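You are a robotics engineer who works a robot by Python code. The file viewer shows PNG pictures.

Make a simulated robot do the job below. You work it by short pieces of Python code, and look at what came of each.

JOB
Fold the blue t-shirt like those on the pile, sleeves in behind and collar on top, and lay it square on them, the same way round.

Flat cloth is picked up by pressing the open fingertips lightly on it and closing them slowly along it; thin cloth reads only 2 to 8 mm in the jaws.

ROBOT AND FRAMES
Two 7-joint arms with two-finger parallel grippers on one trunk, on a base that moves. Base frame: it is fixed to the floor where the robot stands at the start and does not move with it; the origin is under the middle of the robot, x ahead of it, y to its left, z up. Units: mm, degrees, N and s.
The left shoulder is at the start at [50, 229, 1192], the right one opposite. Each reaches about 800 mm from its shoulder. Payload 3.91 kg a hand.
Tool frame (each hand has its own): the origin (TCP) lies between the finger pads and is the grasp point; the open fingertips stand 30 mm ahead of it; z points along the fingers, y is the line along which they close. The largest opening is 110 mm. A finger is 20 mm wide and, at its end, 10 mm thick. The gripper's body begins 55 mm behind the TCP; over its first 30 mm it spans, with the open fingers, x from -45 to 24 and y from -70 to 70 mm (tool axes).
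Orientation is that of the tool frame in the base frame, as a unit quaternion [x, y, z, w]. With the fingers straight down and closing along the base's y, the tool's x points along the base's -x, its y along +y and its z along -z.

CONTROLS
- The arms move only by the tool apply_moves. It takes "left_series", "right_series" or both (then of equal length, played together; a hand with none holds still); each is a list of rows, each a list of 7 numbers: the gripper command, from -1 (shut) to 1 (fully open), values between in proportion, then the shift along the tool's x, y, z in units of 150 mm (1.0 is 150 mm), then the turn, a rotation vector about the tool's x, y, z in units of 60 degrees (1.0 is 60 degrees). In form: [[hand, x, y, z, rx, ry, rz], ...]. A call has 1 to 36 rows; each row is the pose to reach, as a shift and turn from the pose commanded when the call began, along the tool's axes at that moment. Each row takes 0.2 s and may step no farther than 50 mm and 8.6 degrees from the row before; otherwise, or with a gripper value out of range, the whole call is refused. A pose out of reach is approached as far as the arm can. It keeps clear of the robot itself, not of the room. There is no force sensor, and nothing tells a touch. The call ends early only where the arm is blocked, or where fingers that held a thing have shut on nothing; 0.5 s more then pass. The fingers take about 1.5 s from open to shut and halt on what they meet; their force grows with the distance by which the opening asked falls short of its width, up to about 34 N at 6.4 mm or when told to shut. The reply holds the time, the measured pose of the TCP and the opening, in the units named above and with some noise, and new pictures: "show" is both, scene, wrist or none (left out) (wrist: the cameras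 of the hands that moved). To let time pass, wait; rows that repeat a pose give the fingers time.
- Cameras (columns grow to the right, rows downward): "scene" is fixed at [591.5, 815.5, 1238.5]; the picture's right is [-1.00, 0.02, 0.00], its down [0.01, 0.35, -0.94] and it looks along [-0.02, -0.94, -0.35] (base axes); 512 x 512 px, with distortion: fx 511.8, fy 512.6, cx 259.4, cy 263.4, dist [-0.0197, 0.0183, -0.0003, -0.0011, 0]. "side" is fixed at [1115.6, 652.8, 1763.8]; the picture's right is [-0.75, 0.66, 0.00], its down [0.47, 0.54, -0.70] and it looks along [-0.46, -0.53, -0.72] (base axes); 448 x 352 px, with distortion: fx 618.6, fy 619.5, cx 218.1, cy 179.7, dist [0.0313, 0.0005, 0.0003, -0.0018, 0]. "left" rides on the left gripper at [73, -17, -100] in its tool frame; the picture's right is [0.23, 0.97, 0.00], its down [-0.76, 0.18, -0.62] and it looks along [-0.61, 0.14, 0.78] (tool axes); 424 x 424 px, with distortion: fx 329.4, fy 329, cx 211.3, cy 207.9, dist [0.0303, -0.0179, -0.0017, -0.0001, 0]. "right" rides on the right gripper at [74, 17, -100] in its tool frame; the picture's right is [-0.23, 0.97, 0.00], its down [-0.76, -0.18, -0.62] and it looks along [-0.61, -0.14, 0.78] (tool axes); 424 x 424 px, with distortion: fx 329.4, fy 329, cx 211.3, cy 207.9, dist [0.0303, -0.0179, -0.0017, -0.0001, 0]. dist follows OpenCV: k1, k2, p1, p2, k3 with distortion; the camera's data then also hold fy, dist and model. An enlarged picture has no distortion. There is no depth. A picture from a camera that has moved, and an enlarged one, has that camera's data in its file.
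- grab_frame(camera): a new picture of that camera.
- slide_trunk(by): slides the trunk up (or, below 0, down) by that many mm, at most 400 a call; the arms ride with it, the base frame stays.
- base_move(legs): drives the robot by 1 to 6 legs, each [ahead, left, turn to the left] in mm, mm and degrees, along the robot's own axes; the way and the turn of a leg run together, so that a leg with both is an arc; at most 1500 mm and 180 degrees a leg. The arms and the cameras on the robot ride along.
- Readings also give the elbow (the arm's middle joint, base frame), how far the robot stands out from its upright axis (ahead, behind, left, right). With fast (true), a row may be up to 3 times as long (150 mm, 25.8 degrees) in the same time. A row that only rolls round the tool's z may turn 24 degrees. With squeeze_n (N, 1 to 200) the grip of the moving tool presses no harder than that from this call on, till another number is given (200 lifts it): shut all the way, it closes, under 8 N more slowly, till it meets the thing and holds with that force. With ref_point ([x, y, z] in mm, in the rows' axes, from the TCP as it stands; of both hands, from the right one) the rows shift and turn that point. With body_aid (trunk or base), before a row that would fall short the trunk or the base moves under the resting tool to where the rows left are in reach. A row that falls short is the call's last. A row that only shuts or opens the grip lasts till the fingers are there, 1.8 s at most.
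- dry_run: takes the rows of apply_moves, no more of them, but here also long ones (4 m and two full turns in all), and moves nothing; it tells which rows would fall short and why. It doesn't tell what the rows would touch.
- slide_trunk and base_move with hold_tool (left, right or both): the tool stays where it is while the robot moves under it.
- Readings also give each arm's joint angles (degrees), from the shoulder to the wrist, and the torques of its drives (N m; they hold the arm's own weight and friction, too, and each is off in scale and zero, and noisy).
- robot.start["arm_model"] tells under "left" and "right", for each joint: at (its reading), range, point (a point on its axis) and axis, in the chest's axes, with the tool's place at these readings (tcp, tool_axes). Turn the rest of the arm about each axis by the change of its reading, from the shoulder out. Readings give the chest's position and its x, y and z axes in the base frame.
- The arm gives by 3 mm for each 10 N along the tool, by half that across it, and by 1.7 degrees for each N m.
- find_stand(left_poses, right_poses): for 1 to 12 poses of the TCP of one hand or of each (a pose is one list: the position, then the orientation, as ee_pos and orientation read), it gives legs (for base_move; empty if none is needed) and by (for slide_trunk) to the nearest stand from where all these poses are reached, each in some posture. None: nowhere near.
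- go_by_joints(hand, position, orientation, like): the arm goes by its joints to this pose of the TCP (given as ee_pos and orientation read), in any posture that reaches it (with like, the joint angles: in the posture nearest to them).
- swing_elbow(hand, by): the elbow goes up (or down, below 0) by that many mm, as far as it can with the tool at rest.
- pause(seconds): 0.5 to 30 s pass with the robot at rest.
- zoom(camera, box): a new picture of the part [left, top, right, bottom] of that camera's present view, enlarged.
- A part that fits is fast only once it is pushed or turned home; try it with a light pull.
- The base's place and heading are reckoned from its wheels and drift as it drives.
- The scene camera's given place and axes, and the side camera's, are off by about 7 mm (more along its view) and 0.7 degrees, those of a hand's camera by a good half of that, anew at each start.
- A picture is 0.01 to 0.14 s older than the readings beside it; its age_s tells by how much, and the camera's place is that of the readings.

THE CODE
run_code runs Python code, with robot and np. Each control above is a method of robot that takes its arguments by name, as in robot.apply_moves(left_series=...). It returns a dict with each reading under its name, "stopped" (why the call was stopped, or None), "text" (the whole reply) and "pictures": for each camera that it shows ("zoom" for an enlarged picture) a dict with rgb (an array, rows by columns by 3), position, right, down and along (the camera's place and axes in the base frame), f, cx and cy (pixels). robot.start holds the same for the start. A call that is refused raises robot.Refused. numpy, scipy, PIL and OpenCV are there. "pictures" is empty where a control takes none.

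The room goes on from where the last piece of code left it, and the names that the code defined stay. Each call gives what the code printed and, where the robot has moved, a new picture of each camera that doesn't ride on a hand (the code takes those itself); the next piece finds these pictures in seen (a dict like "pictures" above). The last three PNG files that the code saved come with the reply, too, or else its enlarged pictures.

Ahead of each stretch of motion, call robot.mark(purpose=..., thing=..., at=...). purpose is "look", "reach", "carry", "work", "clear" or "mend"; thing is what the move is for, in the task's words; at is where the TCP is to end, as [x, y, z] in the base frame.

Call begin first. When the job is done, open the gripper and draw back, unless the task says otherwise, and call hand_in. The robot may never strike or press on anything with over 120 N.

Request:
begin()

```text
The code runs in /workdir/runs/start0.
t: 0.0
left_ee_pos: [312.7, 159.7, 1073.3]
left_orientation: [-0.003, 1.0, -0.001, -0.002]
left_finger_gap: 110.0
left_joint angles: [102.9, 50.2, -87.7, 132.7, -75.4, 93.3, -96.5]
left_joint torques: [9.18, -0.43, 6.07, -0.7, -0.1, 0.03, 0.12]
left_elbow: [257.9, 453.9, 1240.8]
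right_ee_pos: [402.7, -114.3, 1091.7]
right_orientation: [0.002, 1.0, -0.002, 0.002]
right_finger_gap: 110.0
right_joint angles: [100.6, 36.2, -85.7, 110.4, -78.6, 97.1, -104.6]
right_joint torques: [12.55, 0.45, 6.88, -0.85, -0.05, -0.09, 0.14]
right_elbow: [307.0, -396.0, 1242.0]
trunk travel left (down, up): [-412.0, 91.0]
robot x, y, heading: [1.5, -0.9, 0.2]
stands out: [450.0, 300.0, 510.0, 460.0]
chest position: [0.1, 0.1, 1192.3]
chest axes: [[1.0, 0.0, 0.0], [0.0, 1.0, 0.0], [0.0, 0.0, 1.0]]
at 0 s; pictures: scene, side
```

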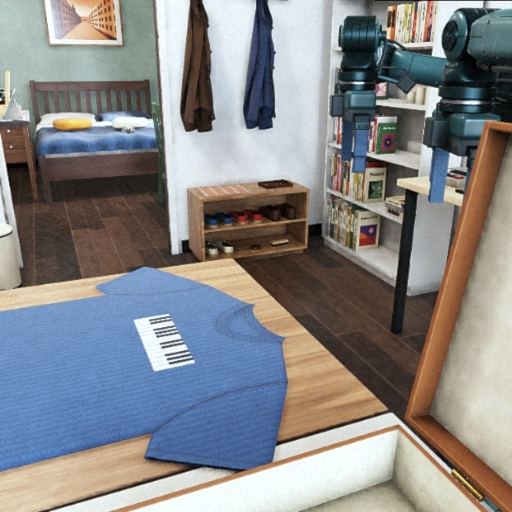

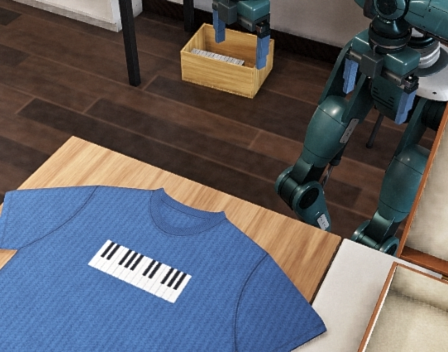

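```python
from PIL import Image
import json
print(robot.start.keys())
for k,v in robot.start.items():
    if k not in ('pictures','text'): print(k, v)
print(robot.start['text'])
def save(p,name,s=2):
    im=Image.fromarray(p['rgb']); im=im.resize((im.width*s,im.height*s),Image.LANCZOS); im.save(name)
L=robot.grab_frame(camera='left'); R=robot.grab_frame(camera='right')
print(L['pictures'].keys())
for k,v in L['pictures']['left'].items():
    if k!='rgb': print(k,v)
save(L['pictures']['left'],'l.png'); save(R['pictures']['right'],'r.png')
```

```text
dict_keys(['stopped', 'text', 't', 'left_ee_pos', 'left_orientation', 'left_finger_gap', 'left_joint angles', 'left_joint torques', 'left_elbow', 'right_ee_pos', 'right_orientation', 'right_finger_gap', 'right_joint angles', 'right_joint torques', 'right_elbow', 'trunk travel left (down, up)', 'robot x, y, heading', 'stands out', 'chest position', 'chest axes', 'pictures', 'arm_model'])
stopped None
t 0.0
left_ee_pos [312.7, 159.7, 1073.3]
left_orientation [-0.003, 1.0, -0.001, -0.002]
left_finger_gap 110.0
left_joint angles [102.9, 50.2, -87.7, 132.7, -75.4, 93.3, -96.5]
left_joint torques [9.18, -0.43, 6.07, -0.7, -0.1, 0.03, 0.12]
left_elbow [257.9, 453.9, 1240.8]
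right_ee_pos [402.7, -114.3, 1091.7]
right_orientation [0.002, 1.0, -0.002, 0.002]
right_finger_gap 110.0
right_joint angles [100.6, 36.2, -85.7, 110.4, -78.6, 97.1, -104.6]
right_joint torques [12.55, 0.45, 6.88, -0.85, -0.05, -0.09, 0.14]
right_elbow [307.0, -396.0, 1242.0]
trunk travel left (down, up) [-412.0, 91.0]
robot x, y, heading [1.5, -0.9, 0.2]
stands out [450.0, 300.0, 510.0, 460.0]
chest position [0.1, 0.1, 1192.3]
chest axes [[1.0, 0.0, 0.0], [0.0, 1.0, 0.0], [0.0, 0.0, 1.0]]
arm_model {'left': {'at': [102.9, 50.22, -87.66, 132.68, -75.37, 93.32, -96.51], 'range': [[-66.0, 170.0], [-23.0, 147.0], [-147.0, 147.0], [2.0, 144.0], [-164.0, 164.0], [-115.0, 115.0], [-172.0, 172.0]], 'point': [[50.0, 164.6, 0.0], [50.0, 229.0, 0.0], [108.0, 300.5, 13.3], [258.1, 454.5, 48.5], [288.9, 362.0, 59.1], [313.6, 159.8, 71.0], [313.4, 159.8, 16.0]], 'axis': [[0.0, -1.0, 0.0], [-0.2232, 0.0, 0.9748], [-0.6237, -0.7685, -0.1428], [0.2536, -0.0261, -0.967], [-0.1208, 0.991, -0.0584], [0.9927, 0.1208, -0.0041], [0.004, 0.001, 1.0]], 'slides': [False, False, False, False, False, False, False], 'tcp': [312.8, 159.6, -119.0], 'tool_axes': [[-1.0, -0.0076, 0.004], [-0.0076, 1.0, -0.001], [-0.004, -0.001, -1.0]]}, 'right': {'at': [100.57, 36.16, -85.68, 110.41, -78.55, 97.06, -104.59], 'range': [[-66.0, 170.0], [-23.0, 147.0], [-147.0, 147.0], [2.0, 144.0], [-164.0, 164.0], [-115.0, 115.0], [-172.0, 172.0]], 'point': [[50.0, -164.6, 0.0], [50.0, -229.0, 0.0], [123.8, -283.9, 13.8], [307.3, -395.8, 49.5], [350.4, -309.1, 65.0], [401.9, -113.2, 89.3], [402.1, -113.4, 34.3]], 'axis': [[0.0, -1.0, 0.0], [0.1834, 0.0, -0.983], [0.7937, -0.59, 0.1481], [-0.2266, -0.0609, 0.9721], [0.2524, 0.9603, 0.1189], [-0.967, 0.2548, -0.0053], [0.0041, -0.0052, -1.0]], 'slides': [False, False, False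, False, False, False, False], 'tcp': [402.6, -114.2, -100.7], 'tool_axes': [[-1.0, 0.0029, -0.0041], [0.0029, 1.0, -0.0052], [0.0041, -0.0052, -1.0]]}}
t: 0.0
left_ee_pos: [312.7, 159.7, 1073.3]
left_orientation: [-0.003, 1.0, -0.001, -0.002]
left_finger_gap: 110.0
left_joint angles: [102.9, 50.2, -87.7, 132.7, -75.4, 93.3, -96.5]
left_joint torques: [9.18, -0.43, 6.07, -0.7, -0.1, 0.03, 0.12]
left_elbow: [257.9, 453.9, 1240.8]
right_ee_pos: [402.7, -114.3, 1091.7]
right_orientation: [0.002, 1.0, -0.002, 0.002]
right_finger_gap: 110.0
right_joint angles: [100.6, 36.2, -85.7, 110.4, -78.6, 97.1, -104.6]
right_joint torques: [12.55, 0.45, 6.88, -0.85, -0.05, -0.09, 0.14]
right_elbow: [307.0, -396.0, 1242.0]
trunk travel left (down, up): [-412.0, 91.0]
robot x, y, heading: [1.5, -0.9, 0.2]
stands out: [450.0, 300.0, 510.0, 460.0]
chest position: [0.1, 0.1, 1192.3]
chest axes: [[1.0, 0.0, 0.0], [0.0, 1.0, 0.0], [0.0, 0.0, 1.0]]
dict_keys(['left'])
position [ 240.4  142.1 1174.1]
right [-2.344e-01  9.722e-01 -7.000e-04]
down [0.7617 0.184  0.6213]
along [ 0.6041  0.1451 -0.7836]
f 329.4
cx 211.3
cy 207.9
fy 329.0
dist [ 0.0303 -0.0179 -0.0017 -0.0001  0.    ]
model radial
age_s 0.041
at 0 s; pictures: l.png, r.png
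```

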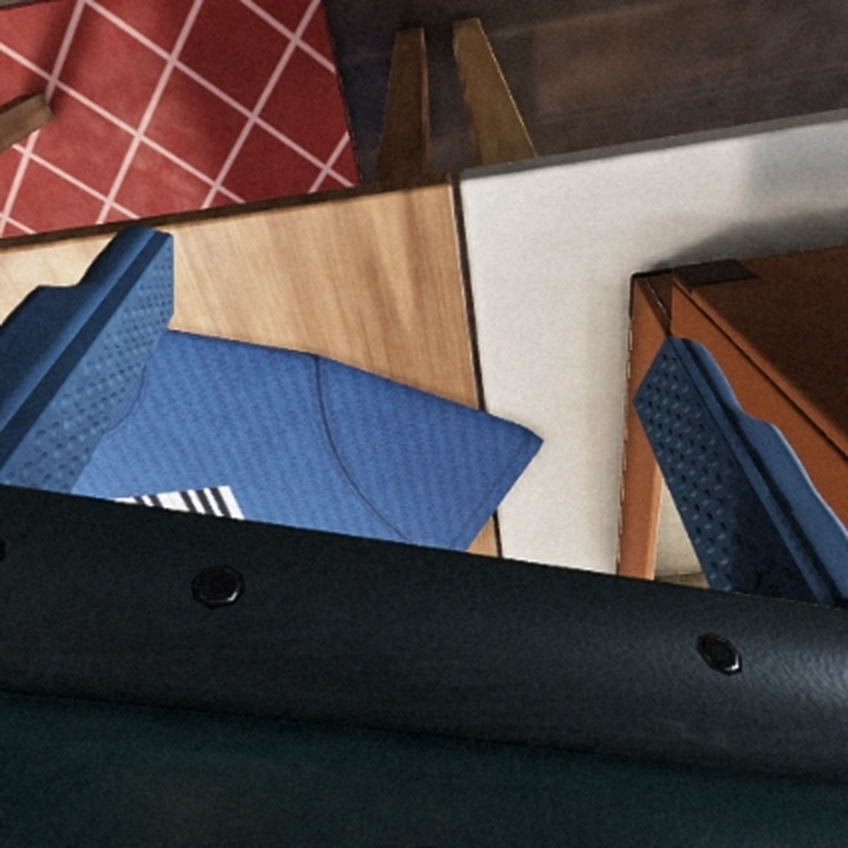

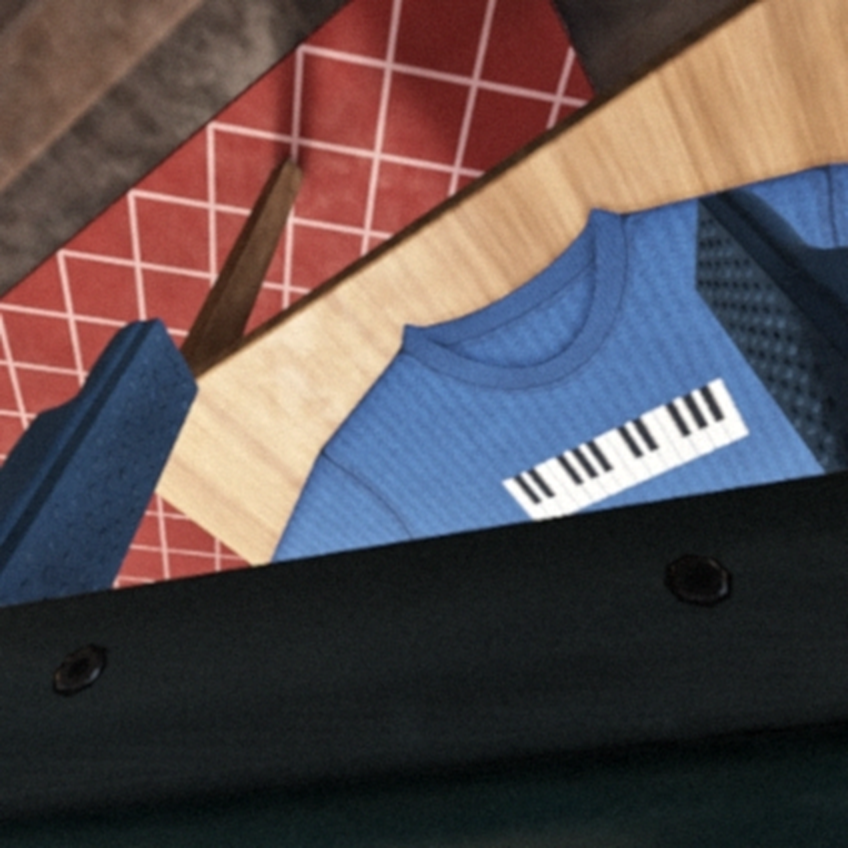

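```python
S=robot.grab_frame(camera='scene')['pictures']['scene']; D=robot.grab_frame(camera='side')['pictures']['side']
save(S,'s.png',2); save(D,'d.png',3)
for p in (S,D):
  print({k:v for k,v in p.items() if k!='rgb'})
```

```text
{'position': array([ 591.5,  815.5, 1238.5]), 'right': array([-0.9998,  0.0177,  0.    ]), 'down': array([ 0.0062,  0.3529, -0.9356]), 'along': array([-0.0166, -0.9355, -0.3529]), 'f': 511.8, 'cx': 259.4, 'cy': 263.4, 'fy': 512.6, 'dist': array([-0.0197,  0.0183, -0.0003, -0.0011,  0.    ]), 'model': 'radial', 'age_s': 0.045}
{'position': array([1115.6,  652.8, 1763.8]), 'right': array([-0.7545,  0.6563,  0.    ]), 'down': array([ 0.4695,  0.5398, -0.6988]), 'along': array([-0.4586, -0.5272, -0.7154]), 'f': 618.6, 'cx': 218.1, 'cy': 179.7, 'fy': 619.5, 'dist': array([ 0.0313,  0.0005,  0.0003, -0.0018,  0.    ]), 'model': 'radial', 'age_s': 0.03}
at 0 s; pictures: s.png, d.png
```

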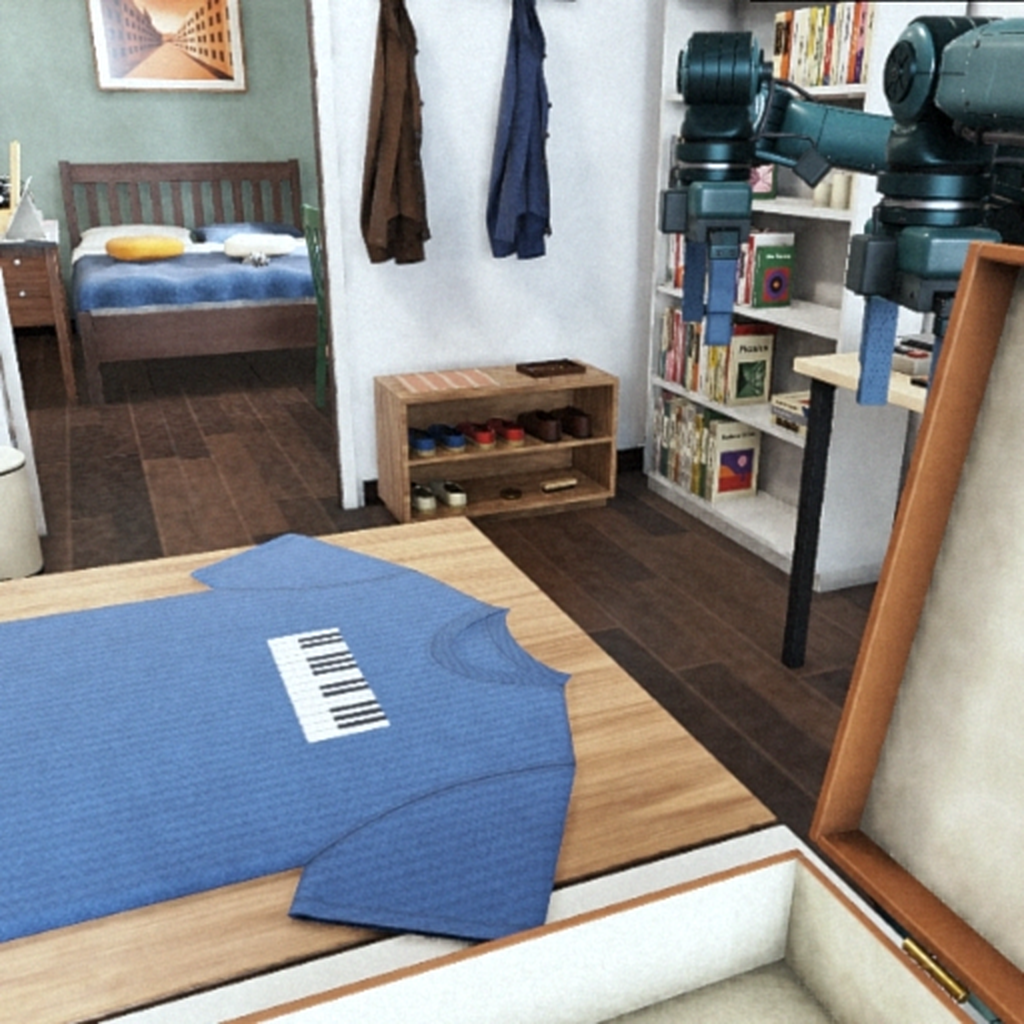

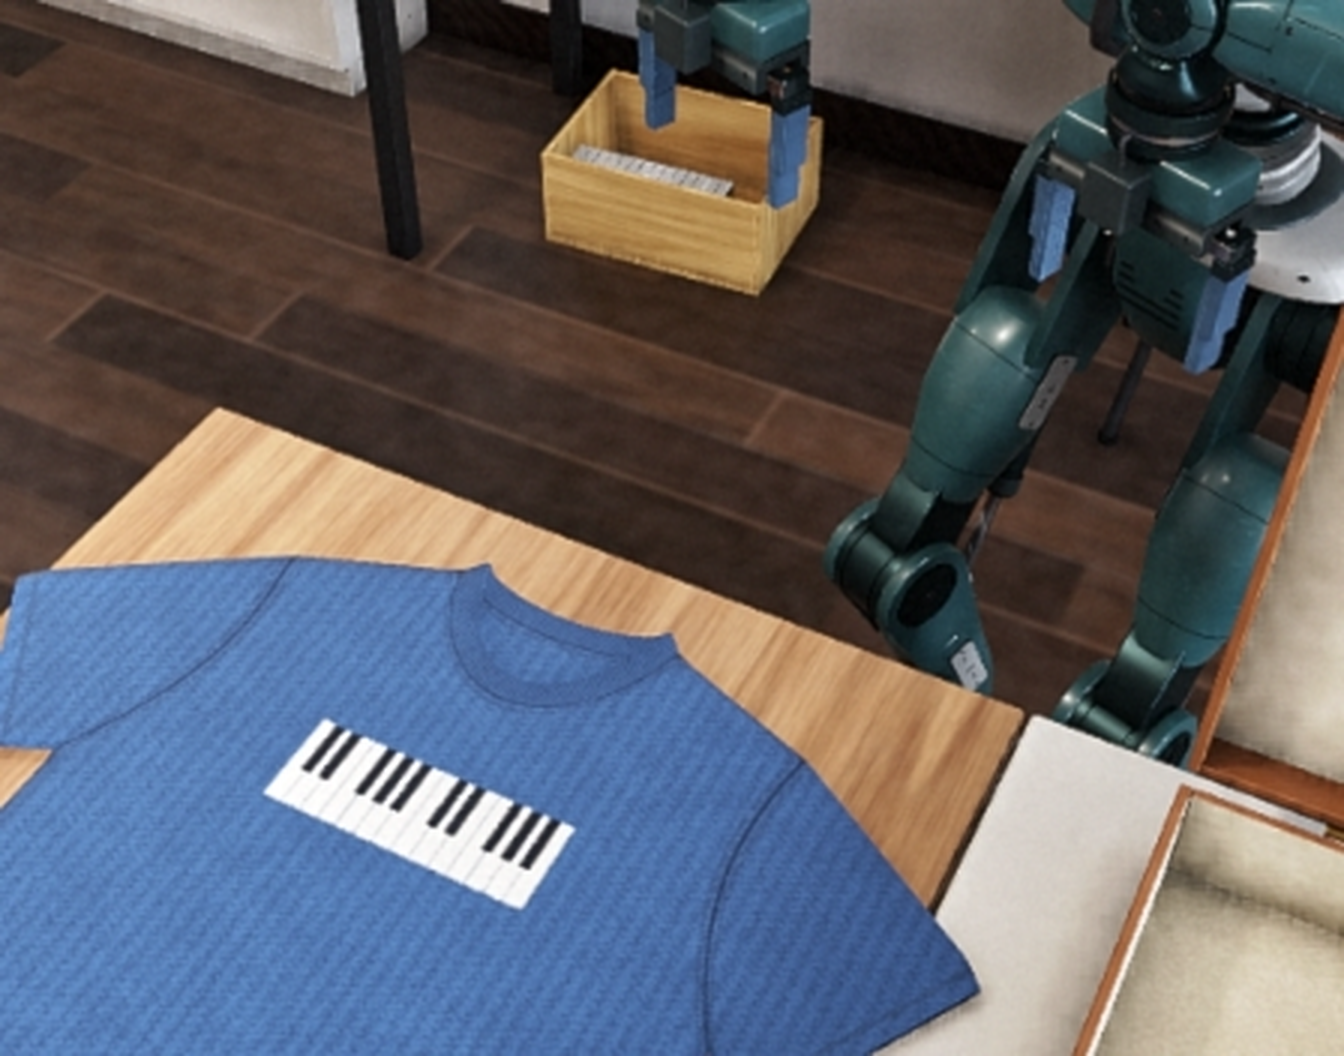

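```python
import cv2
from scipy.spatial.transform import Rotation as Rot
def K_(p): return np.array([[p['f'],0,p['cx']],[0,p.get('fy',p['f']),p['cy']],[0,0,1.]])
def dist_(p): return np.array(p['dist'],float) if p.get('dist') is not None else np.zeros(5)
def Rm(p): return np.array([p['right'],p['down'],p['along']],float)
def ray(p,uv):
    n=cv2.undistortPoints(np.array([[uv]],float),K_(p),dist_(p))[0,0]
    d=Rm(p).T@np.array([n[0],n[1],1]); return np.array(p['position'],float),d/np.linalg.norm(d)
def onz(p,uv,z):
    o,d=ray(p,uv); return o+d*(z-o[2])/d[2]
def proj(p,X):
    X=np.atleast_2d(np.array(X,float)); c=(X-np.array(p['position']))@Rm(p).T
    x=c[:,0]/c[:,2]; y=c[:,1]/c[:,2]; k1,k2,p1,p2,k3=dist_(p); r2=x*x+y*y
    f=1+k1*r2+k2*r2**2+k3*r2**3
    xd=x*f+2*p1*x*y+p2*(r2+2*x*x); yd=y*f+p1*(r2+2*y*y)+2*p2*x*y
    uv=np.c_[p['f']*xd+p['cx'],p.get('fy',p['f'])*yd+p['cy']]
    uv[(c[:,2]<=0)|(r2>1.5)]=-1e4
    return uv
def tri(obs):
    A=np.zeros((3,3));b=np.zeros(3);rs=[]
    for p,uv in obs:
        o,d=ray(p,uv);M=np.eye(3)-np.outer(d,d);A+=M;b+=M@o;rs.append((o,M))
    X=np.linalg.solve(A,b); return X,[round(float(np.linalg.norm(M@(X-o))),1) for o,M in rs]
def u(px,s): return ((px[0]+.5)/s-.5,(px[1]+.5)/s-.5)
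pairs={'collarR':((508,609),(489,563)),'collarL':((570,676),(671,634)),'shL':((575,765),(803,760)),'shR':((415,571),(297,556)),
'p1':((338,628),(327,719)),'p2':((389,724),(575,828)),'p3':((309,742),(522,909)),'p4':((267,640),(264,794)),'tabR':((466,517),(219,407)),'tabL':((778,822),(1026,711)),
'case':((797,851),(1184,788)),'slR':((292,533),(17,577))}
for k,(a,b) in pairs.items():
    X,e=tri([(S,u(a,2)),(D,u(b,3))]); print(k,X.round(0),e)
def ortho(p,z,xr=(200,1400),yr=(-600,900),res=1.5,grid=100):
    # top view: +x up, +y left
    xs=np.arange(xr[1],xr[0],-res); ys=np.arange(yr[1],yr[0],-res)
    XX,YY=np.meshgrid(xs,ys,indexing='ij')
    uv=proj(p,np.c_[XX.ravel(),YY.ravel(),np.full(XX.size,z)]).astype(np.float32).reshape(XX.shape+(2,))
    im=cv2.remap(np.ascontiguousarray(p['rgb']),uv[...,0],uv[...,1],cv2.INTER_CUBIC)
    if grid:
        ov=im.copy()
        for x in range(int(np.ceil(xr[0]/grid)*grid),xr[1],grid):
            r=int(round((xr[1]-x)/res)); cv2.line(ov,(0,r),(im.shape[1],r),(255,255,0),1); cv2.putText(im,str(x),(2,r-2),0,0.4,(255,0,0),1);cv2.putText(ov,str(x),(2,r-2),0,0.4,(255,0,0),1)
        for y in range(int(np.ceil(yr[0]/grid)*grid),yr[1],grid):
            c=int(round((yr[1]-y)/res)); cv2.line(ov,(c,0),(c,im.shape[0]),(255,255,0),1); cv2.putText(im,str(y),(c+2,12),0,0.4,(255,0,0),1);cv2.putText(ov,str(y),(c+2,12),0,0.4,(255,0,0),1)
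        im=cv2.addWeighted(im,.65,ov,.35,0)
    return im
```

```text
collarR [ 590. -133.  788.] [5.6, 5.6]
collarL [535.   5. 786.] [5.2, 5.2]
shL [541. 144. 785.] [6.1, 6.1]
shR [ 693. -228.  790.] [5.6, 5.6]
p1 [759. -91. 787.] [7.2, 7.2]
p2 [690.  88. 788.] [6.8, 6.8]
p3 [752. 112. 786.] [7.4, 7.4]
p4 [824. -68. 786.] [7.8, 7.8]
tabR [ 643. -414.  784.] [7.6, 7.6]
tabL [400. 215. 785.] [4.0, 4.0]
case [432. 353. 867.] [4.9, 4.9]
slR [ 853. -346.  789.] [8.2, 8.2]
at 0 s; pictures: none, as the robot has not moved
```

```python
Lp=L['pictures']['left'];Rp=R['pictures']['right']
a=[ortho(p,785,xr=(100,1400),yr=(-600,900),res=2) for p in (S,D,Lp,Rp)]
Image.fromarray(np.vstack([np.hstack(a[:2]),np.hstack(a[2:])])).save('o.png')
```

```text
at 0 s; pictures: o.png
```

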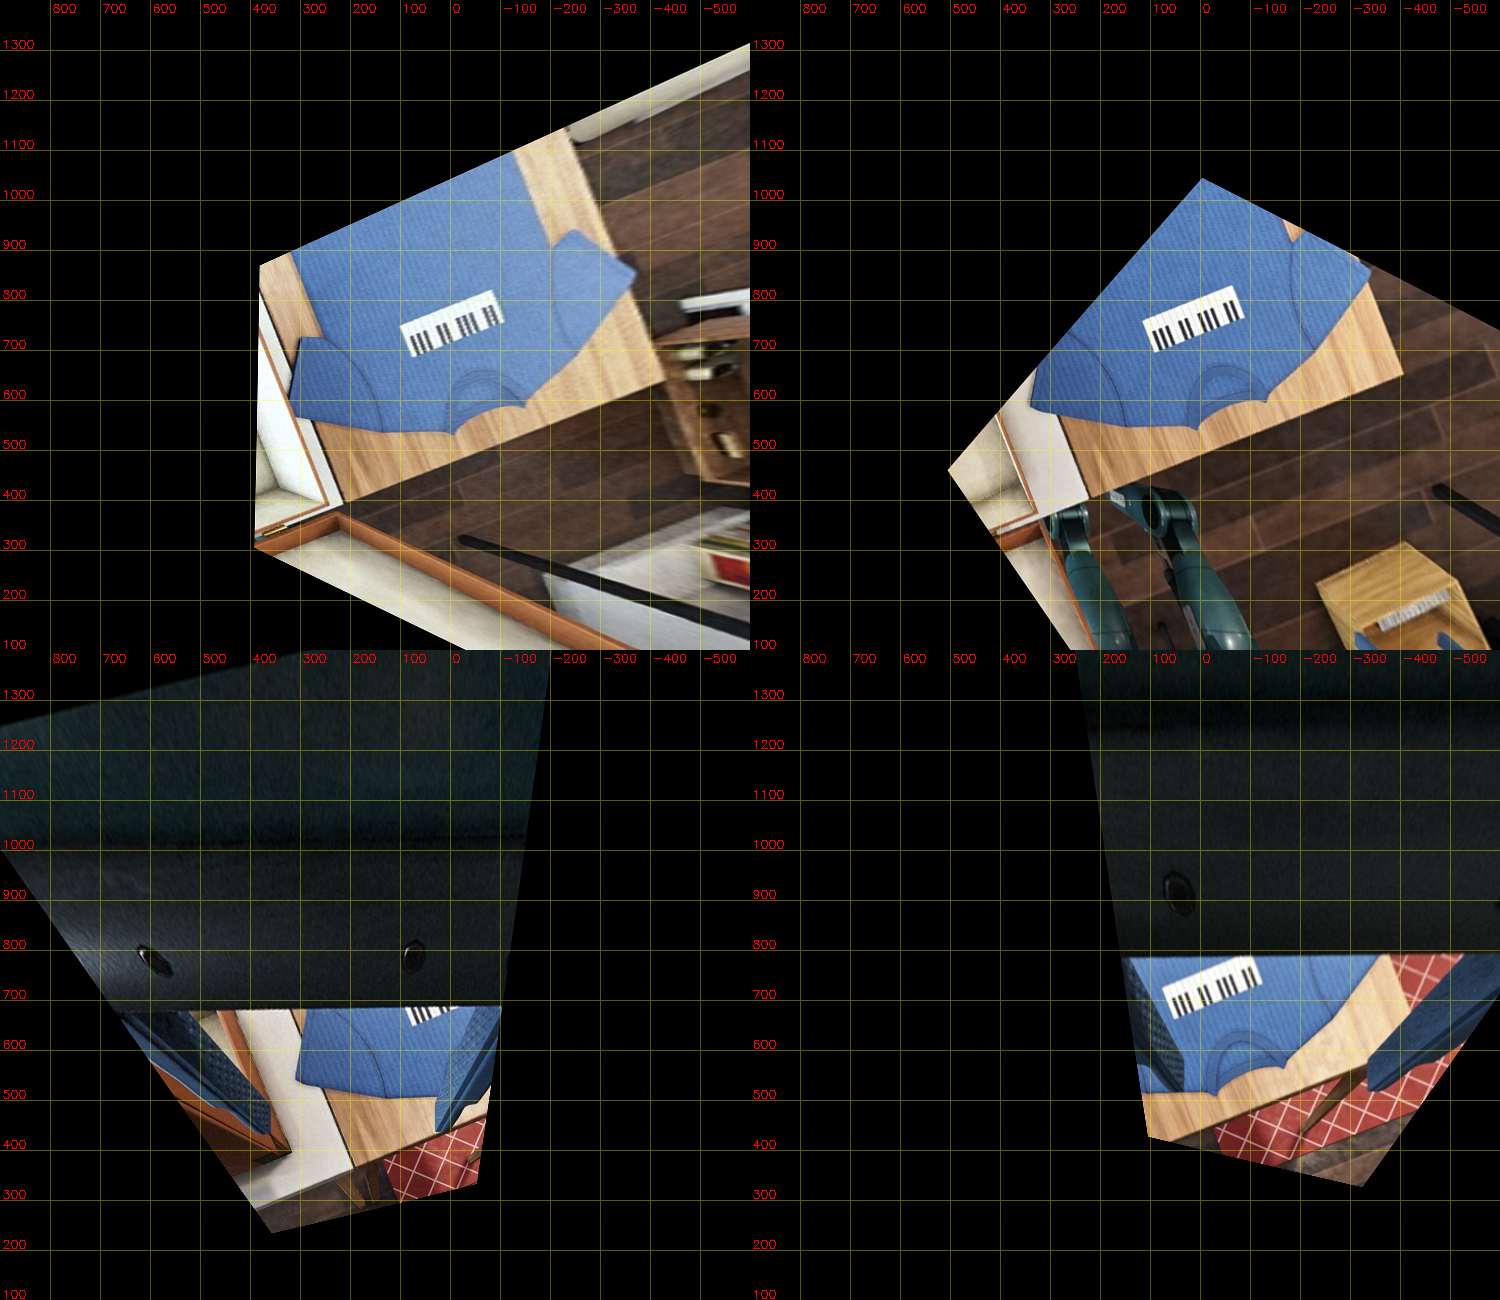

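```python
from scipy.optimize import least_squares
def crop(p,c,h=20,s=12):
    x,y=int(round(c[0])),int(round(c[1]))
    im=cv2.copyMakeBorder(p['rgb'],h,h,h,h,0)[y:y+2*h+1,x:x+2*h+1]
    im=cv2.resize(im,None,fx=s,fy=s,interpolation=cv2.INTER_CUBIC)
    q=(int((c[0]-x+h+.5)*s),int((c[1]-y+h+.5)*s)); cv2.circle(im,q,3,(255,0,0),-1)
    return im
obs={k:{'S':u(a,2),'D':u(b,3)} for k,(a,b) in pairs.items()}
obs['slL']={'D':u((980,992),3)}
for k,v in {'slL':(543,439),'shL':(317,354),'tabL':(455,174),'p2':(228,487)}.items(): obs[k]['L']=u(v,2)
for k,v in {'collarR':(405,324),'collarL':(594,209),'shR':(323,449),'shL':(830,165),'p1':(502,482),'p2':(722,378),'p3':(748,433)}.items(): obs[k]['R']=u(v,2)
del obs['slR']
cams={'S':S,'D':D,'L':Lp,'R':Rp}
def adj(p,d):
    q=dict(p); q['position']=np.array(p['position'])+d[:3]; M=Rot.from_rotvec(np.radians(d[3:])).as_matrix()
    for k in('right','down','along'): q[k]=M@np.array(p[k])
    return q
names=list(obs); cn=list(cams)
sig={'S':(7,.7),'D':(7,.7),'L':(4,.4),'R':(4,.4)}
def res(x):
    cs={c:adj(cams[c],x[6*i:6*i+6]) for i,c in enumerate(cn)}
    P=x[25:].reshape(-1,3); r=[]
    for j,k in enumerate(names):
        for c,uv in obs[k].items(): r+=list((proj(cs[c],P[j])[0]-uv)/0.7)
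        if k not in('case',): r.append((P[j,2]-x[24]-(0 if k.startswith('tab') else 3))/2)
    for i,c in enumerate(cn): r+=list(x[6*i:6*i+3]/sig[c][0])+list(x[6*i+3:6*i+6]/sig[c][1])
    return np.array(r)
x0=np.r_[np.zeros(24),780,np.concatenate([tri([(cams[c],uv) for c,uv in obs[k].items()])[0] for k in names])]
sol=least_squares(res,x0,loss='soft_l1'); x=sol.x
print(x[:24].reshape(4,6).round(2),x[24],sol.cost)
for j,k in enumerate(names): print(k,x[25:].reshape(-1,3)[j].round(1))
J=sol.jac; print(np.sqrt(np.diag(np.linalg.inv(J.T@J)))[24:28])
dS,dD=x[:6].copy(),x[6:12].copy()
```

```text
[[-2.67  9.83 -2.03  0.42  0.8  -0.13]
 [-1.05 -4.73  1.59 -0.25  0.28  0.14]
 [ 0.81 -2.58  2.52 -0.01 -0.08 -0.32]
 [ 0.36  1.73 -2.31  0.16  0.22  0.18]] 757.0378816520898 10.263756823649798
collarR [ 574.  -166.4  760.4]
collarL [517.4 -23.  760.2]
shL [523.4 123.4 760.4]
shR [ 679.5 -266.4  760.5]
p1 [ 750.  -120.4  760.8]
p2 [678.6  65.5 761.8]
p3 [743.   90.1 760.2]
p4 [816.8 -94.6 759.6]
tabR [ 629.4 -457.1  756.4]
tabL [373.3 190.6 755.4]
case [408.9 333.7 842.5]
slL [565.8 319.3 758.2]
[5.73076147 3.96240284 4.80708293 5.94370083]
at 0 s; pictures: none, as the robot has not moved
```

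```python
S2=adj(S,dS);D2=adj(D,dD)
A=np.array([np.cos(np.radians(21.6)),np.sin(np.radians(21.6)),0]);B=np.array([-A[1],A[0],0])
def onplane(p,uv,P,n):
    o,d=ray(p,uv); return o+d*((np.array(P)-o)@n)/(d@n)
for px in [(972,243),(811,838),(797,851)]:
    print(onplane(S2,u(px,2),[409,334,842],B).round())
z1=robot.zoom(camera='side',box=[135,170,245,250])['pictures']['zoom']
z2=robot.zoom(camera='scene',box=[130,380,300,500])['pictures']['zoom']
z3=robot.zoom(camera='scene',box=[200,280,310,370])['pictures']['zoom']
print(z1['rgb'].shape,{k:v for k,v in z1.items() if k!='rgb'})
save(z1,'z1.png',2);save(z2,'z2.png',2);save(z3,'z3.png',2)
```

```text
[ 355.  313. 1190.]
[400. 331. 850.]
[409. 334. 843.]
(352, 448, 3) {'position': array([1115.6,  652.8, 1763.8]), 'right': array([-0.7545,  0.6563,  0.    ]), 'down': array([ 0.4695,  0.5398, -0.6988]), 'along': array([-0.4586, -0.5272, -0.7154]), 'f': 2522.6, 'cx': 338.1, 'cy': 52.5, 'age_s': 0.03}
at 0 s; pictures: z1.png, z2.png, z3.png
```

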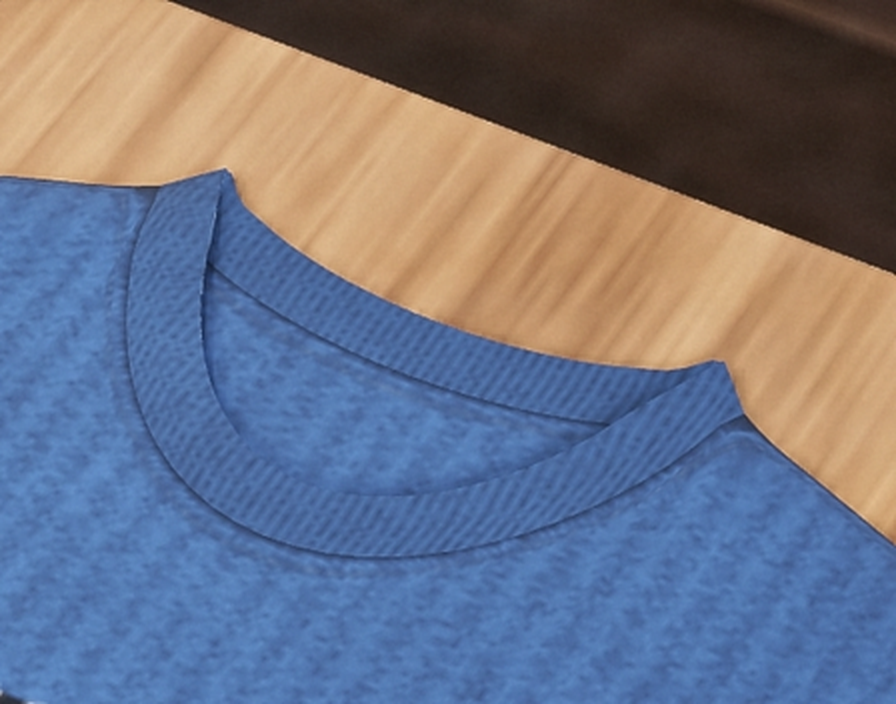

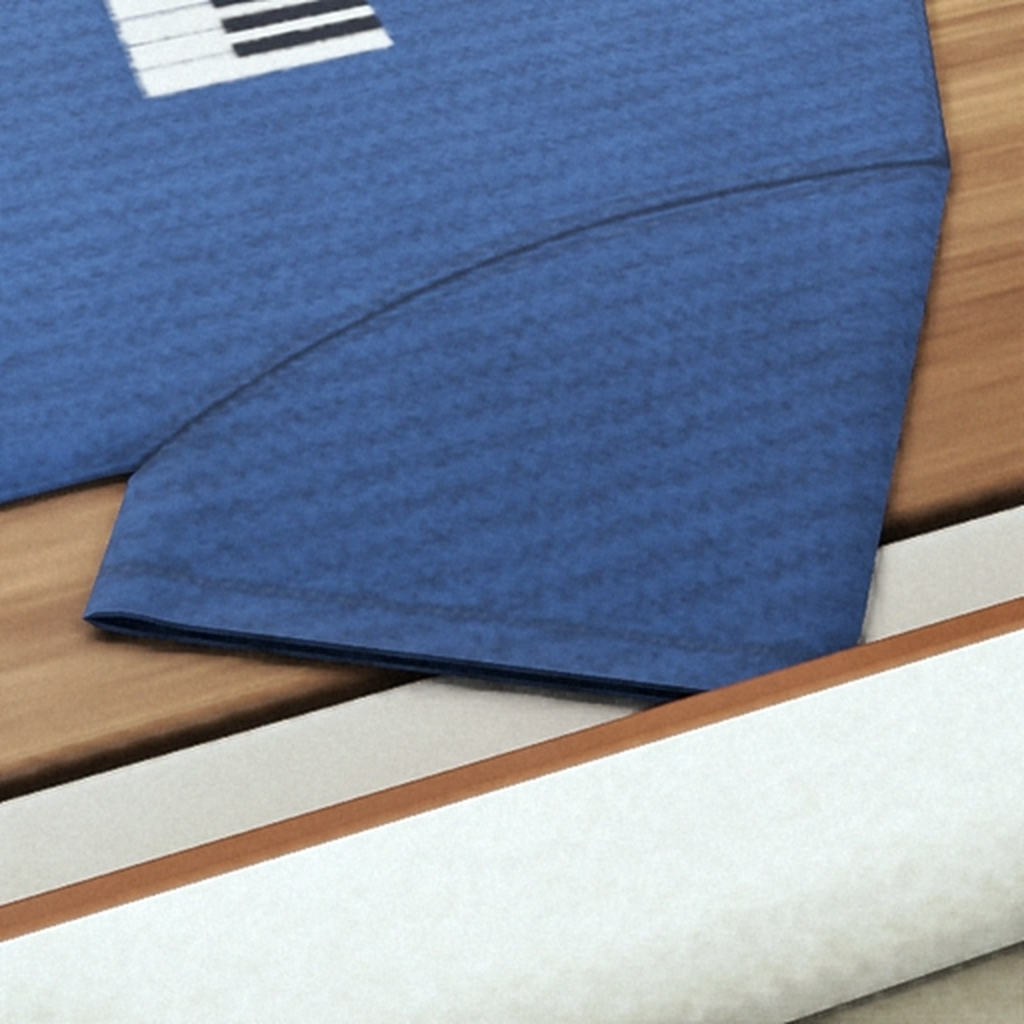

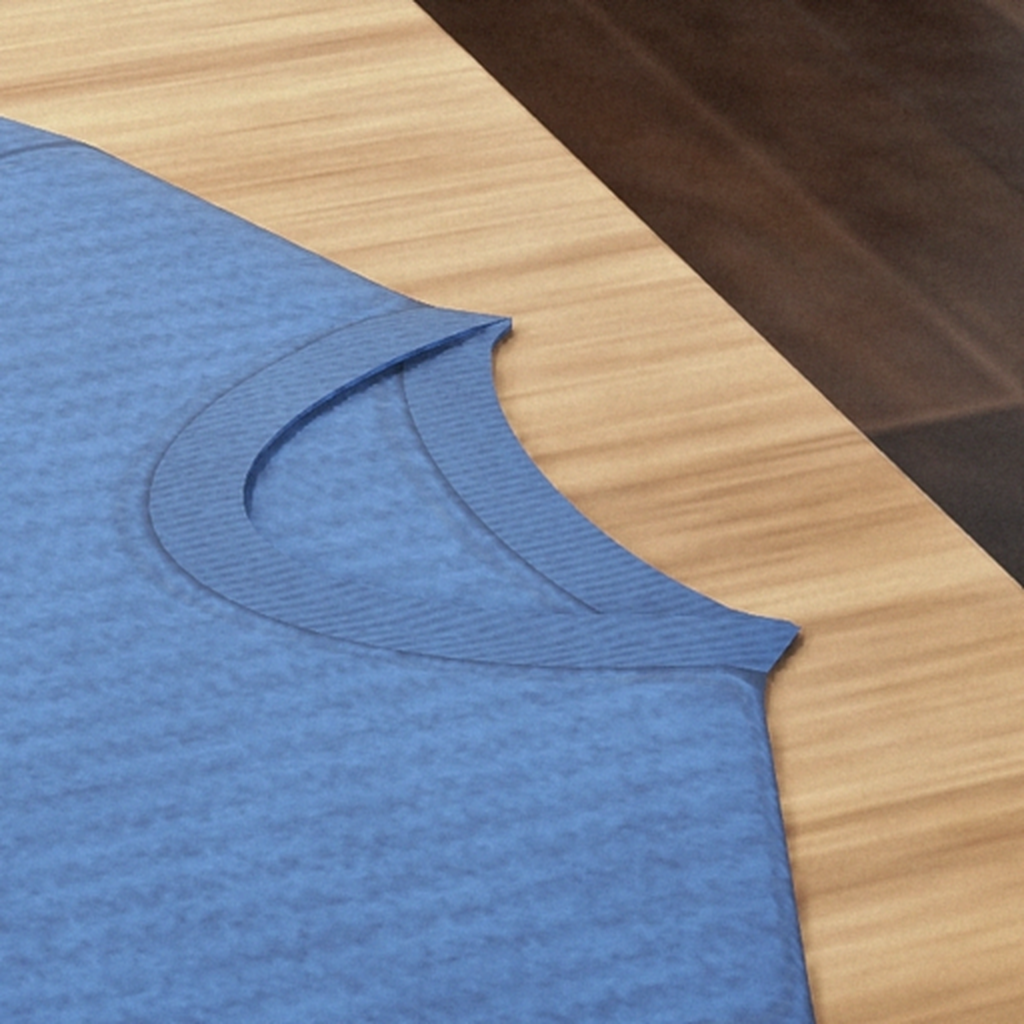

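```python
from scipy.spatial.transform import Slerp
state={'last':robot.grab_frame(camera='side')}
def meas(h,r=None):
    r=r or state['last']; return np.array(r[h+'_ee_pos'],float),Rot.from_quat(r[h+'_orientation'])
cmd={h:meas(h) for h in('left','right')}; grip={'left':1.,'right':1.}
R0=Rot.from_quat([0,1,0,0])
def ori(yaw,pitch=0,roll=0):
    # yaw about base z; pitch>0 tips the fingers toward the hand's forward; roll>0 tips them to the hand's left
    return Rot.from_euler('z',yaw,degrees=True)*Rot.from_euler('y',-pitch,degrees=True)*Rot.from_euler('x',roll,degrees=True)*R0
def g_(mm): return float(np.clip(mm/55-1,-1,1))
def torows(h,poses):
    p0,r0=cmd[h]; out=[]
    for p,r,g in poses:
        out.append([float(g)]+list(map(float,r0.inv().apply(np.array(p)-p0)/150))+list(map(float,np.degrees((r0.inv()*r).as_rotvec())/60)))
    return out
def ease(n):
    t=np.arange(1,n+1)/n; return t*t*(3-2*t)*0.6+0.4*t
def line(a,b,n,e=True):
    (p0,r0,g0),(p1,r1,g1)=a,b
    s=ease(n) if e else np.arange(1,n+1)/n
    sl=Slerp([0,1],Rot.concatenate([r0,r1]))
    return [(np.array(p0)+(np.array(p1)-np.array(p0))*t,sl(min(t,1.)),g0+(g1-g0)*t) for t in s]
def cur(h): return (cmd[h][0].copy(),cmd[h][1],grip[h])
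def brief(r):
    print('t',r['t'],'stopped',r['stopped'],'base',r['robot x, y, heading'],'chest',r['chest position'])
    for h in('left','right'):
        print(' ',h,r[h+'_ee_pos'],'cmd',cmd[h][0].round(1),'gap',r[h+'_finger_gap'],'elbow',r[h+'_elbow'],'q',r[h+'_joint angles'],'tau',r[h+'_joint torques'])
def go(left=None,right=None,dry=False,**kw):
    a={}
    if left is not None:a['left_series']=torows('left',left)
    if right is not None:a['right_series']=torows('right',right)
    if dry:
        r=robot.dry_run(**a); print(r['text']); return r
    kw.setdefault('show','none')
    r=robot.apply_moves(**a,**kw); state['last']=r
    for h,s in(('left',left),('right',right)):
        if s is not None: cmd[h]=(np.array(s[-1][0],float),s[-1][1]); grip[h]=s[-1][2]
    brief(r)
    first=r['text'].split('\n')
    print([l for l in first if ':' not in l or len(l)>110])
    return r
def resync():
    for h in cmd: cmd[h]=meas(h)
lp=line(cur('left'),(np.array([500,230,1330.]),ori(55,5),1.),12)
rp=line(cur('right'),(np.array([480,-130,1330.]),ori(30,16),1.),12)
r=go(lp,rp,dry=True); print(r.keys())
```

```text
Traceback (most recent call last):
  File "code7", line 6, in <module>
    cmd={h:meas(h) for h in('left','right')}; grip={'left':1.,'right':1.}
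           ~~~~^^^
  File "code7", line 5, in meas
    r=r or state['last']; return np.array(r[h+'_ee_pos'],float),Rot.from_quat(r[h+'_orientation'])
                                          ~^^^^^^^^^^^^^
KeyError: 'left_ee_pos'
at 0 s; pictures: none, as the robot has not moved
```

```python
state={'last':robot.start}
cmd={h:meas(h) for h in('left','right')}; grip={'left':1.,'right':1.}
R0=Rot.from_quat([0,1,0,0])
def ori(yaw,pitch=0,roll=0):
    return Rot.from_euler('z',yaw,degrees=True)*Rot.from_euler('y',-pitch,degrees=True)*Rot.from_euler('x',roll,degrees=True)*R0
def g_(mm): return float(np.clip(mm/55-1,-1,1))
def torows(h,poses):
    p0,r0=cmd[h]; out=[]
    for p,r,g in poses:
        out.append([float(g)]+list(map(float,r0.inv().apply(np.array(p)-p0)/150))+list(map(float,np.degrees((r0.inv()*r).as_rotvec())/60)))
    return out
def ease(n):
    t=np.arange(1,n+1)/n; return t*t*(3-2*t)*0.6+0.4*t
def line(a,b,n,e=True):
    (p0,r0,g0),(p1,r1,g1)=a,b
    s=ease(n) if e else np.arange(1,n+1)/n
    sl=Slerp([0,1],Rot.concatenate([r0,r1]))
    return [(np.array(p0)+(np.array(p1)-np.array(p0))*t,sl(min(t,1.)),g0+(g1-g0)*t) for t in s]
def cur(h): return (cmd[h][0].copy(),cmd[h][1],grip[h])
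def brief(r):
    print('t',r['t'],'stopped',r['stopped'],'base',r['robot x, y, heading'],'chest',r['chest position'])
    for h in('left','right'):
        print(' ',h,r[h+'_ee_pos'],'cmd',cmd[h][0].round(1),'gap',r[h+'_finger_gap'],'elbow',r[h+'_elbow'],'q',r[h+'_joint angles'],'tau',r[h+'_joint torques'])
def go(left=None,right=None,dry=False,**kw):
    a={}
    if left is not None:a['left_series']=torows('left',left)
    if right is not None:a['right_series']=torows('right',right)
    if dry:
        r=robot.dry_run(**a); print(r['text']); return r
    kw.setdefault('show','none')
    r=robot.apply_moves(**a,**kw); state['last']=r
    for h,s in(('left',left),('right',right)):
        if s is not None: cmd[h]=(np.array(s[-1][0],float),s[-1][1]); grip[h]=s[-1][2]
    brief(r)
    print([l for l in r['text'].split('\n') if l.split(':')[0] not in r])
    return r
def resync():
    for h in cmd: cmd[h]=meas(h)
print(ori(0,20).apply([0,0,1]),ori(0,0,20).apply([0,0,1]))
lp=line(cur('left'),(np.array([500,230,1330.]),ori(55,5),1.),12)
rp=line(cur('right'),(np.array([480,-130,1330.]),ori(30,16),1.),12)
r=go(lp,rp,dry=True); print(r.keys())
```

```text
[ 0.34202014  0.         -0.93969262] [ 0.          0.34202014 -0.93969262]
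every row is in reach
dict_keys(['stopped', 'text', 'every row is in reach', 'pictures'])
at 0 s; pictures: scene, side
```

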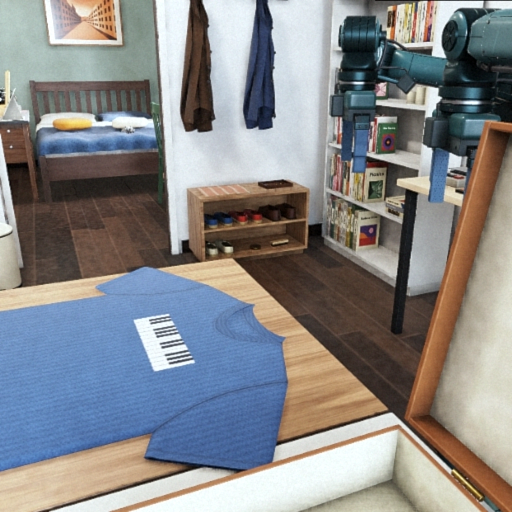

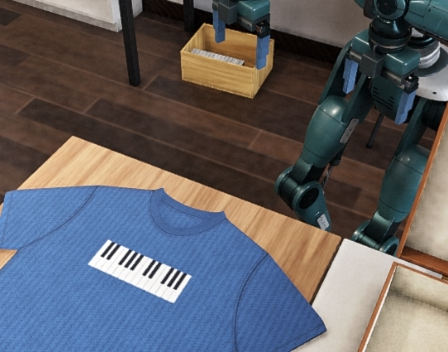

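```python
robot.mark(purpose='look',thing='the pile of t-shirts and the blue t-shirt',at=[500,230,1330])
r=go(lp,rp,show='wrist')
L1=r['pictures']['left'];R1=r['pictures']['right']
def save180(p,name,s=2):
    im=Image.fromarray(p['rgb'][::-1,::-1]); im=im.resize((im.width*s,im.height*s),Image.LANCZOS); im.save(name)
save180(L1,'l.png');save180(R1,'r.png')
a=[ortho(p,760,xr=(200,1700),yr=(-600,1200),res=2.2) for p in (L1,R1)]
Image.fromarray(np.hstack(a)).save('o.png')
```

```text
t 2.9 stopped None base [1.5, -0.9, 0.2] chest [0.2, 0.1, 1192.3]
  left [499.8, 229.7, 1329.9] cmd [ 500.  230. 1330.] gap 110.0 elbow [245.1, 345.9, 1403.9] q [139.1, 25.5, -116.0, 59.9, -56.5, 109.8, -95.4] tau [12.93, -0.72, 5.09, -2.24, -0.25, -0.08, 0.1]
  right [480.0, -129.9, 1329.6] cmd [ 480. -130. 1330.] gap 110.0 elbow [282.9, -359.0, 1351.2] q [123.5, 28.4, -79.8, 75.7, -71.8, 106.6, -155.9] tau [13.4, 0.05, 5.87, -1.66, -0.18, -0.35, 0.21]
[]
at 3 s; pictures: scene, side, l.png, r.png, o.png
```

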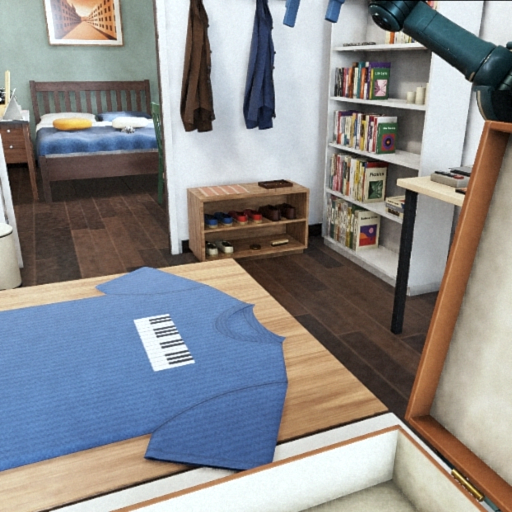

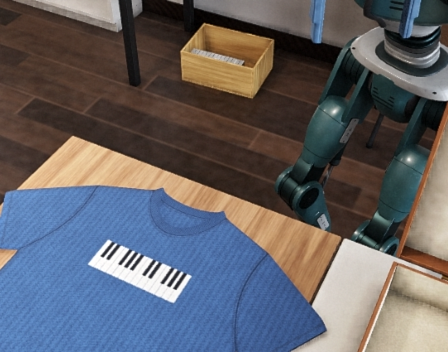

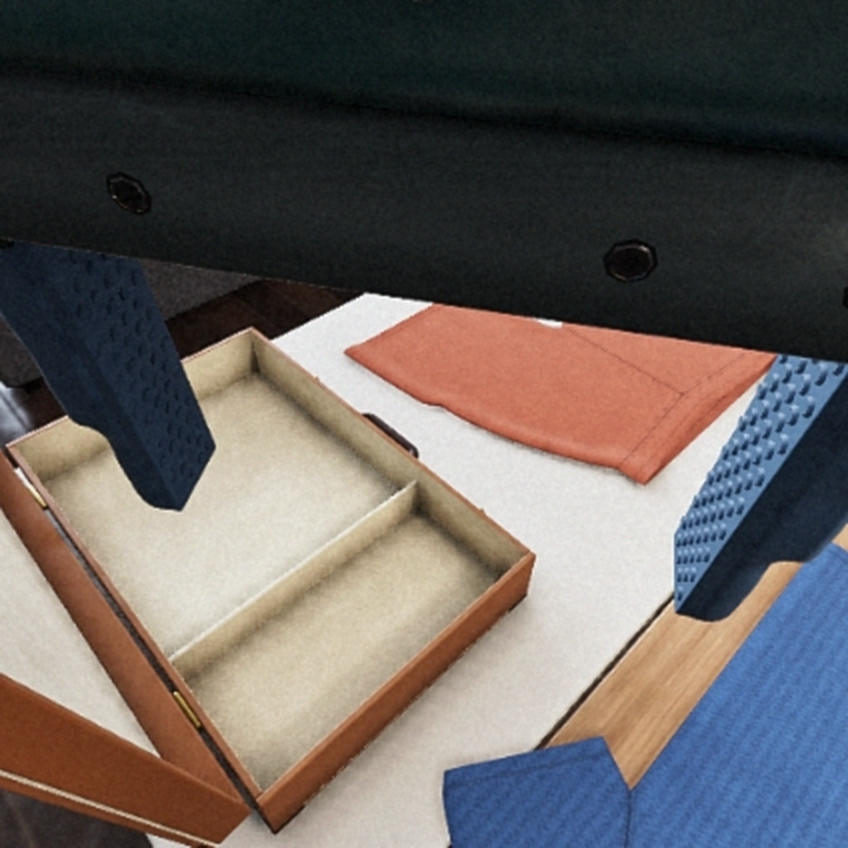

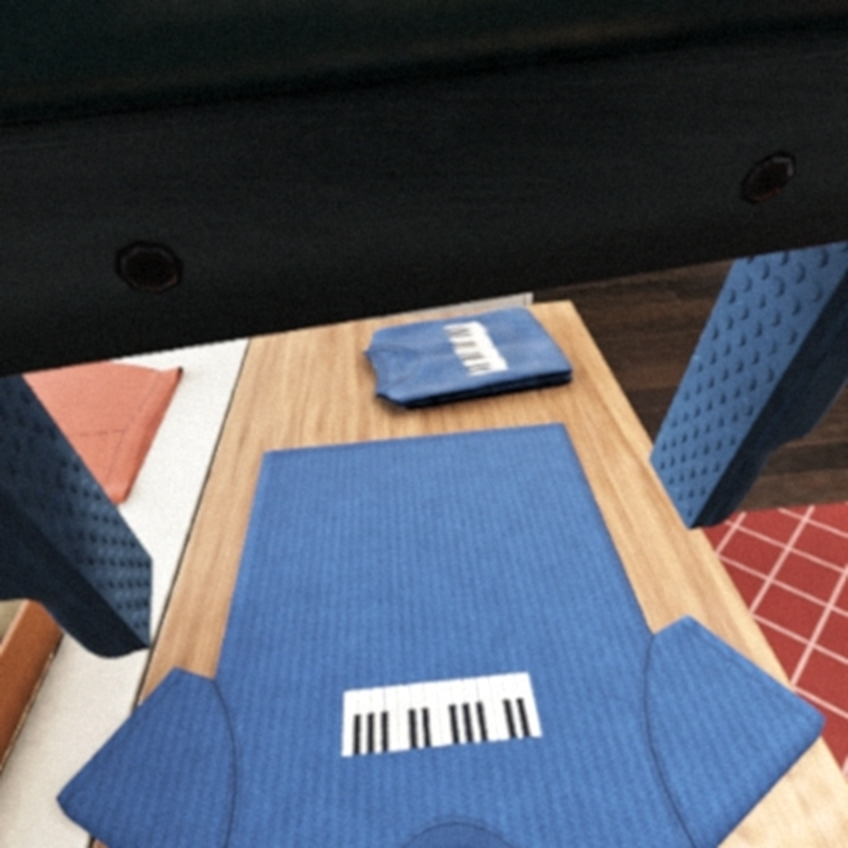

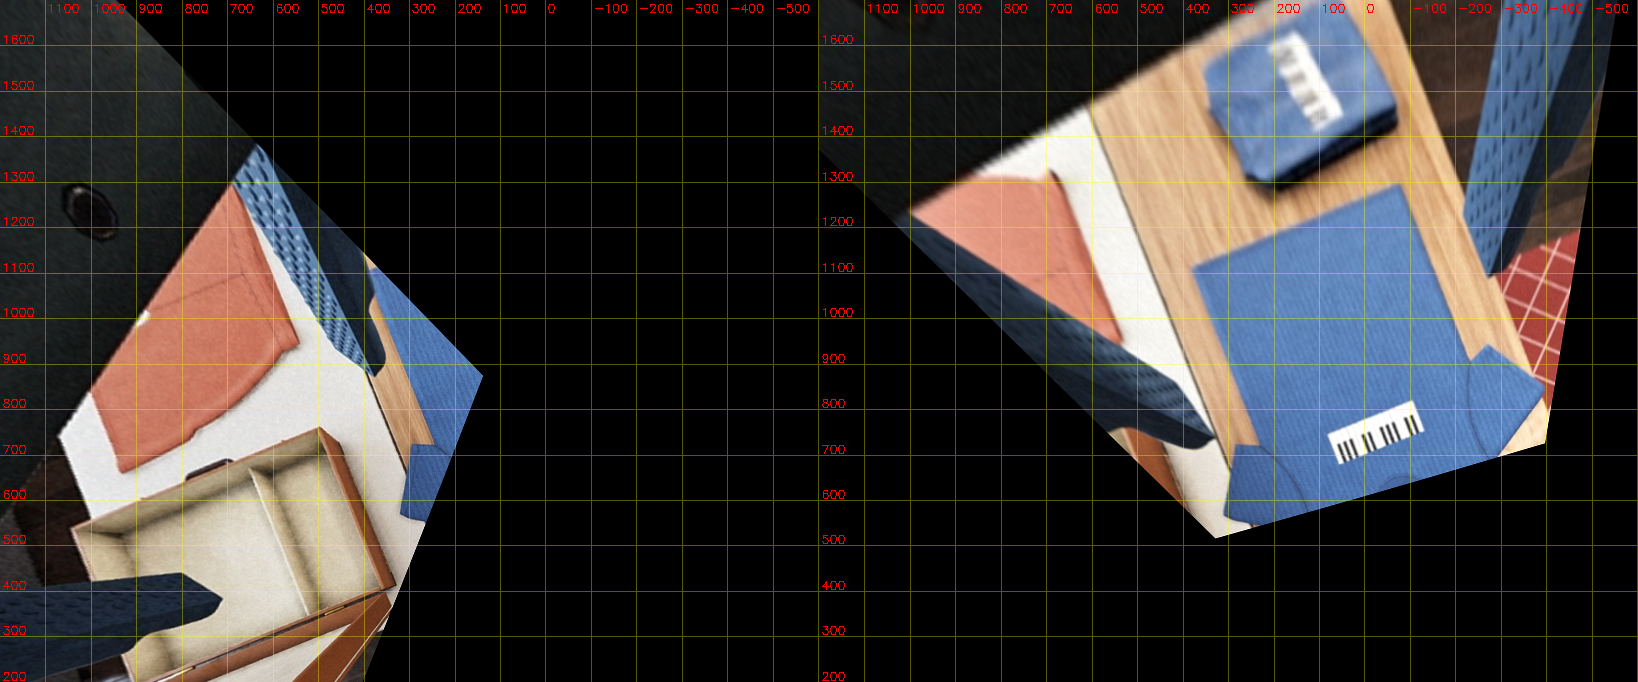

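```python
zp=robot.zoom(camera='right',box=[125,190,255,290])['pictures']['zoom']
zf=robot.zoom(camera='right',box=[0,0,424,280])['pictures']['zoom']
zh=robot.zoom(camera='right',box=[110,130,330,290])['pictures']['zoom']
save180(zp,'z1.png',3)
O=np.array([629.4,-457.1,0])
def W(a,b,z): return O+A*a+B*b+np.array([0,0,z])
def T(X): X=np.array(X,float)-O; return np.array([X@A,X@B,X[2]])
def orthoT(p,z,ar=(-100,1400),br=(-150,900),res=1.5,grid=100):
    # view from the table's right side: a grows to the right, b grows upward
    as_=np.arange(ar[0],ar[1],res); bs=np.arange(br[1],br[0],-res)
    BB,AA=np.meshgrid(bs,as_,indexing='ij')
    P=O+AA.ravel()[:,None]*A+BB.ravel()[:,None]*B; P[:,2]=z
    uv=proj(p,P).astype(np.float32).reshape(AA.shape+(2,))
    im=cv2.remap(np.ascontiguousarray(p['rgb']),uv[...,0],uv[...,1],cv2.INTER_CUBIC)
    if grid:
        ov=im.copy()
        for a in range(int(np.ceil(ar[0]/grid)*grid),ar[1],grid):
            c=int(round((a-ar[0])/res)); cv2.line(ov,(c,0),(c,im.shape[0]),(255,255,0),1)
            for m in(im,ov): cv2.putText(m,str(a),(c+2,12),0,0.45,(255,0,0),1)
        for b in range(int(np.ceil(br[0]/grid)*grid),br[1],grid):
            r=int(round((br[1]-b)/res)); cv2.line(ov,(0,r),(im.shape[1],r),(255,255,0),1)
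            for m in(im,ov): cv2.putText(m,str(b),(2,r-2),0,0.45,(255,0,0),1)
        im=cv2.addWeighted(im,.7,ov,.3,0)
    return im
Image.fromarray(orthoT(zf,760,res=1.1)).save('o.png')
Image.fromarray(orthoT(zh,790,ar=(700,1400),br=(-50,750),res=.8)).save('o2.png')
for j,k in enumerate(names): print(k,T(x[25:].reshape(-1,3)[j]).round(0))
```

```text
collarR [ 55. 291. 760.]
collarL [ 56. 445. 760.]
shL [115. 579. 760.]
shR [117. 159. 761.]
p1 [236. 269. 761.]
p2 [238. 468. 762.]
p3 [307. 467. 760.]
p4 [308. 268. 760.]
tabR [ -0.   0. 756.]
tabL [  0. 696. 755.]
case [ 86. 816. 843.]
slL [227. 745. 758.]
at 3 s; pictures: z1.png, o.png, o2.png
```

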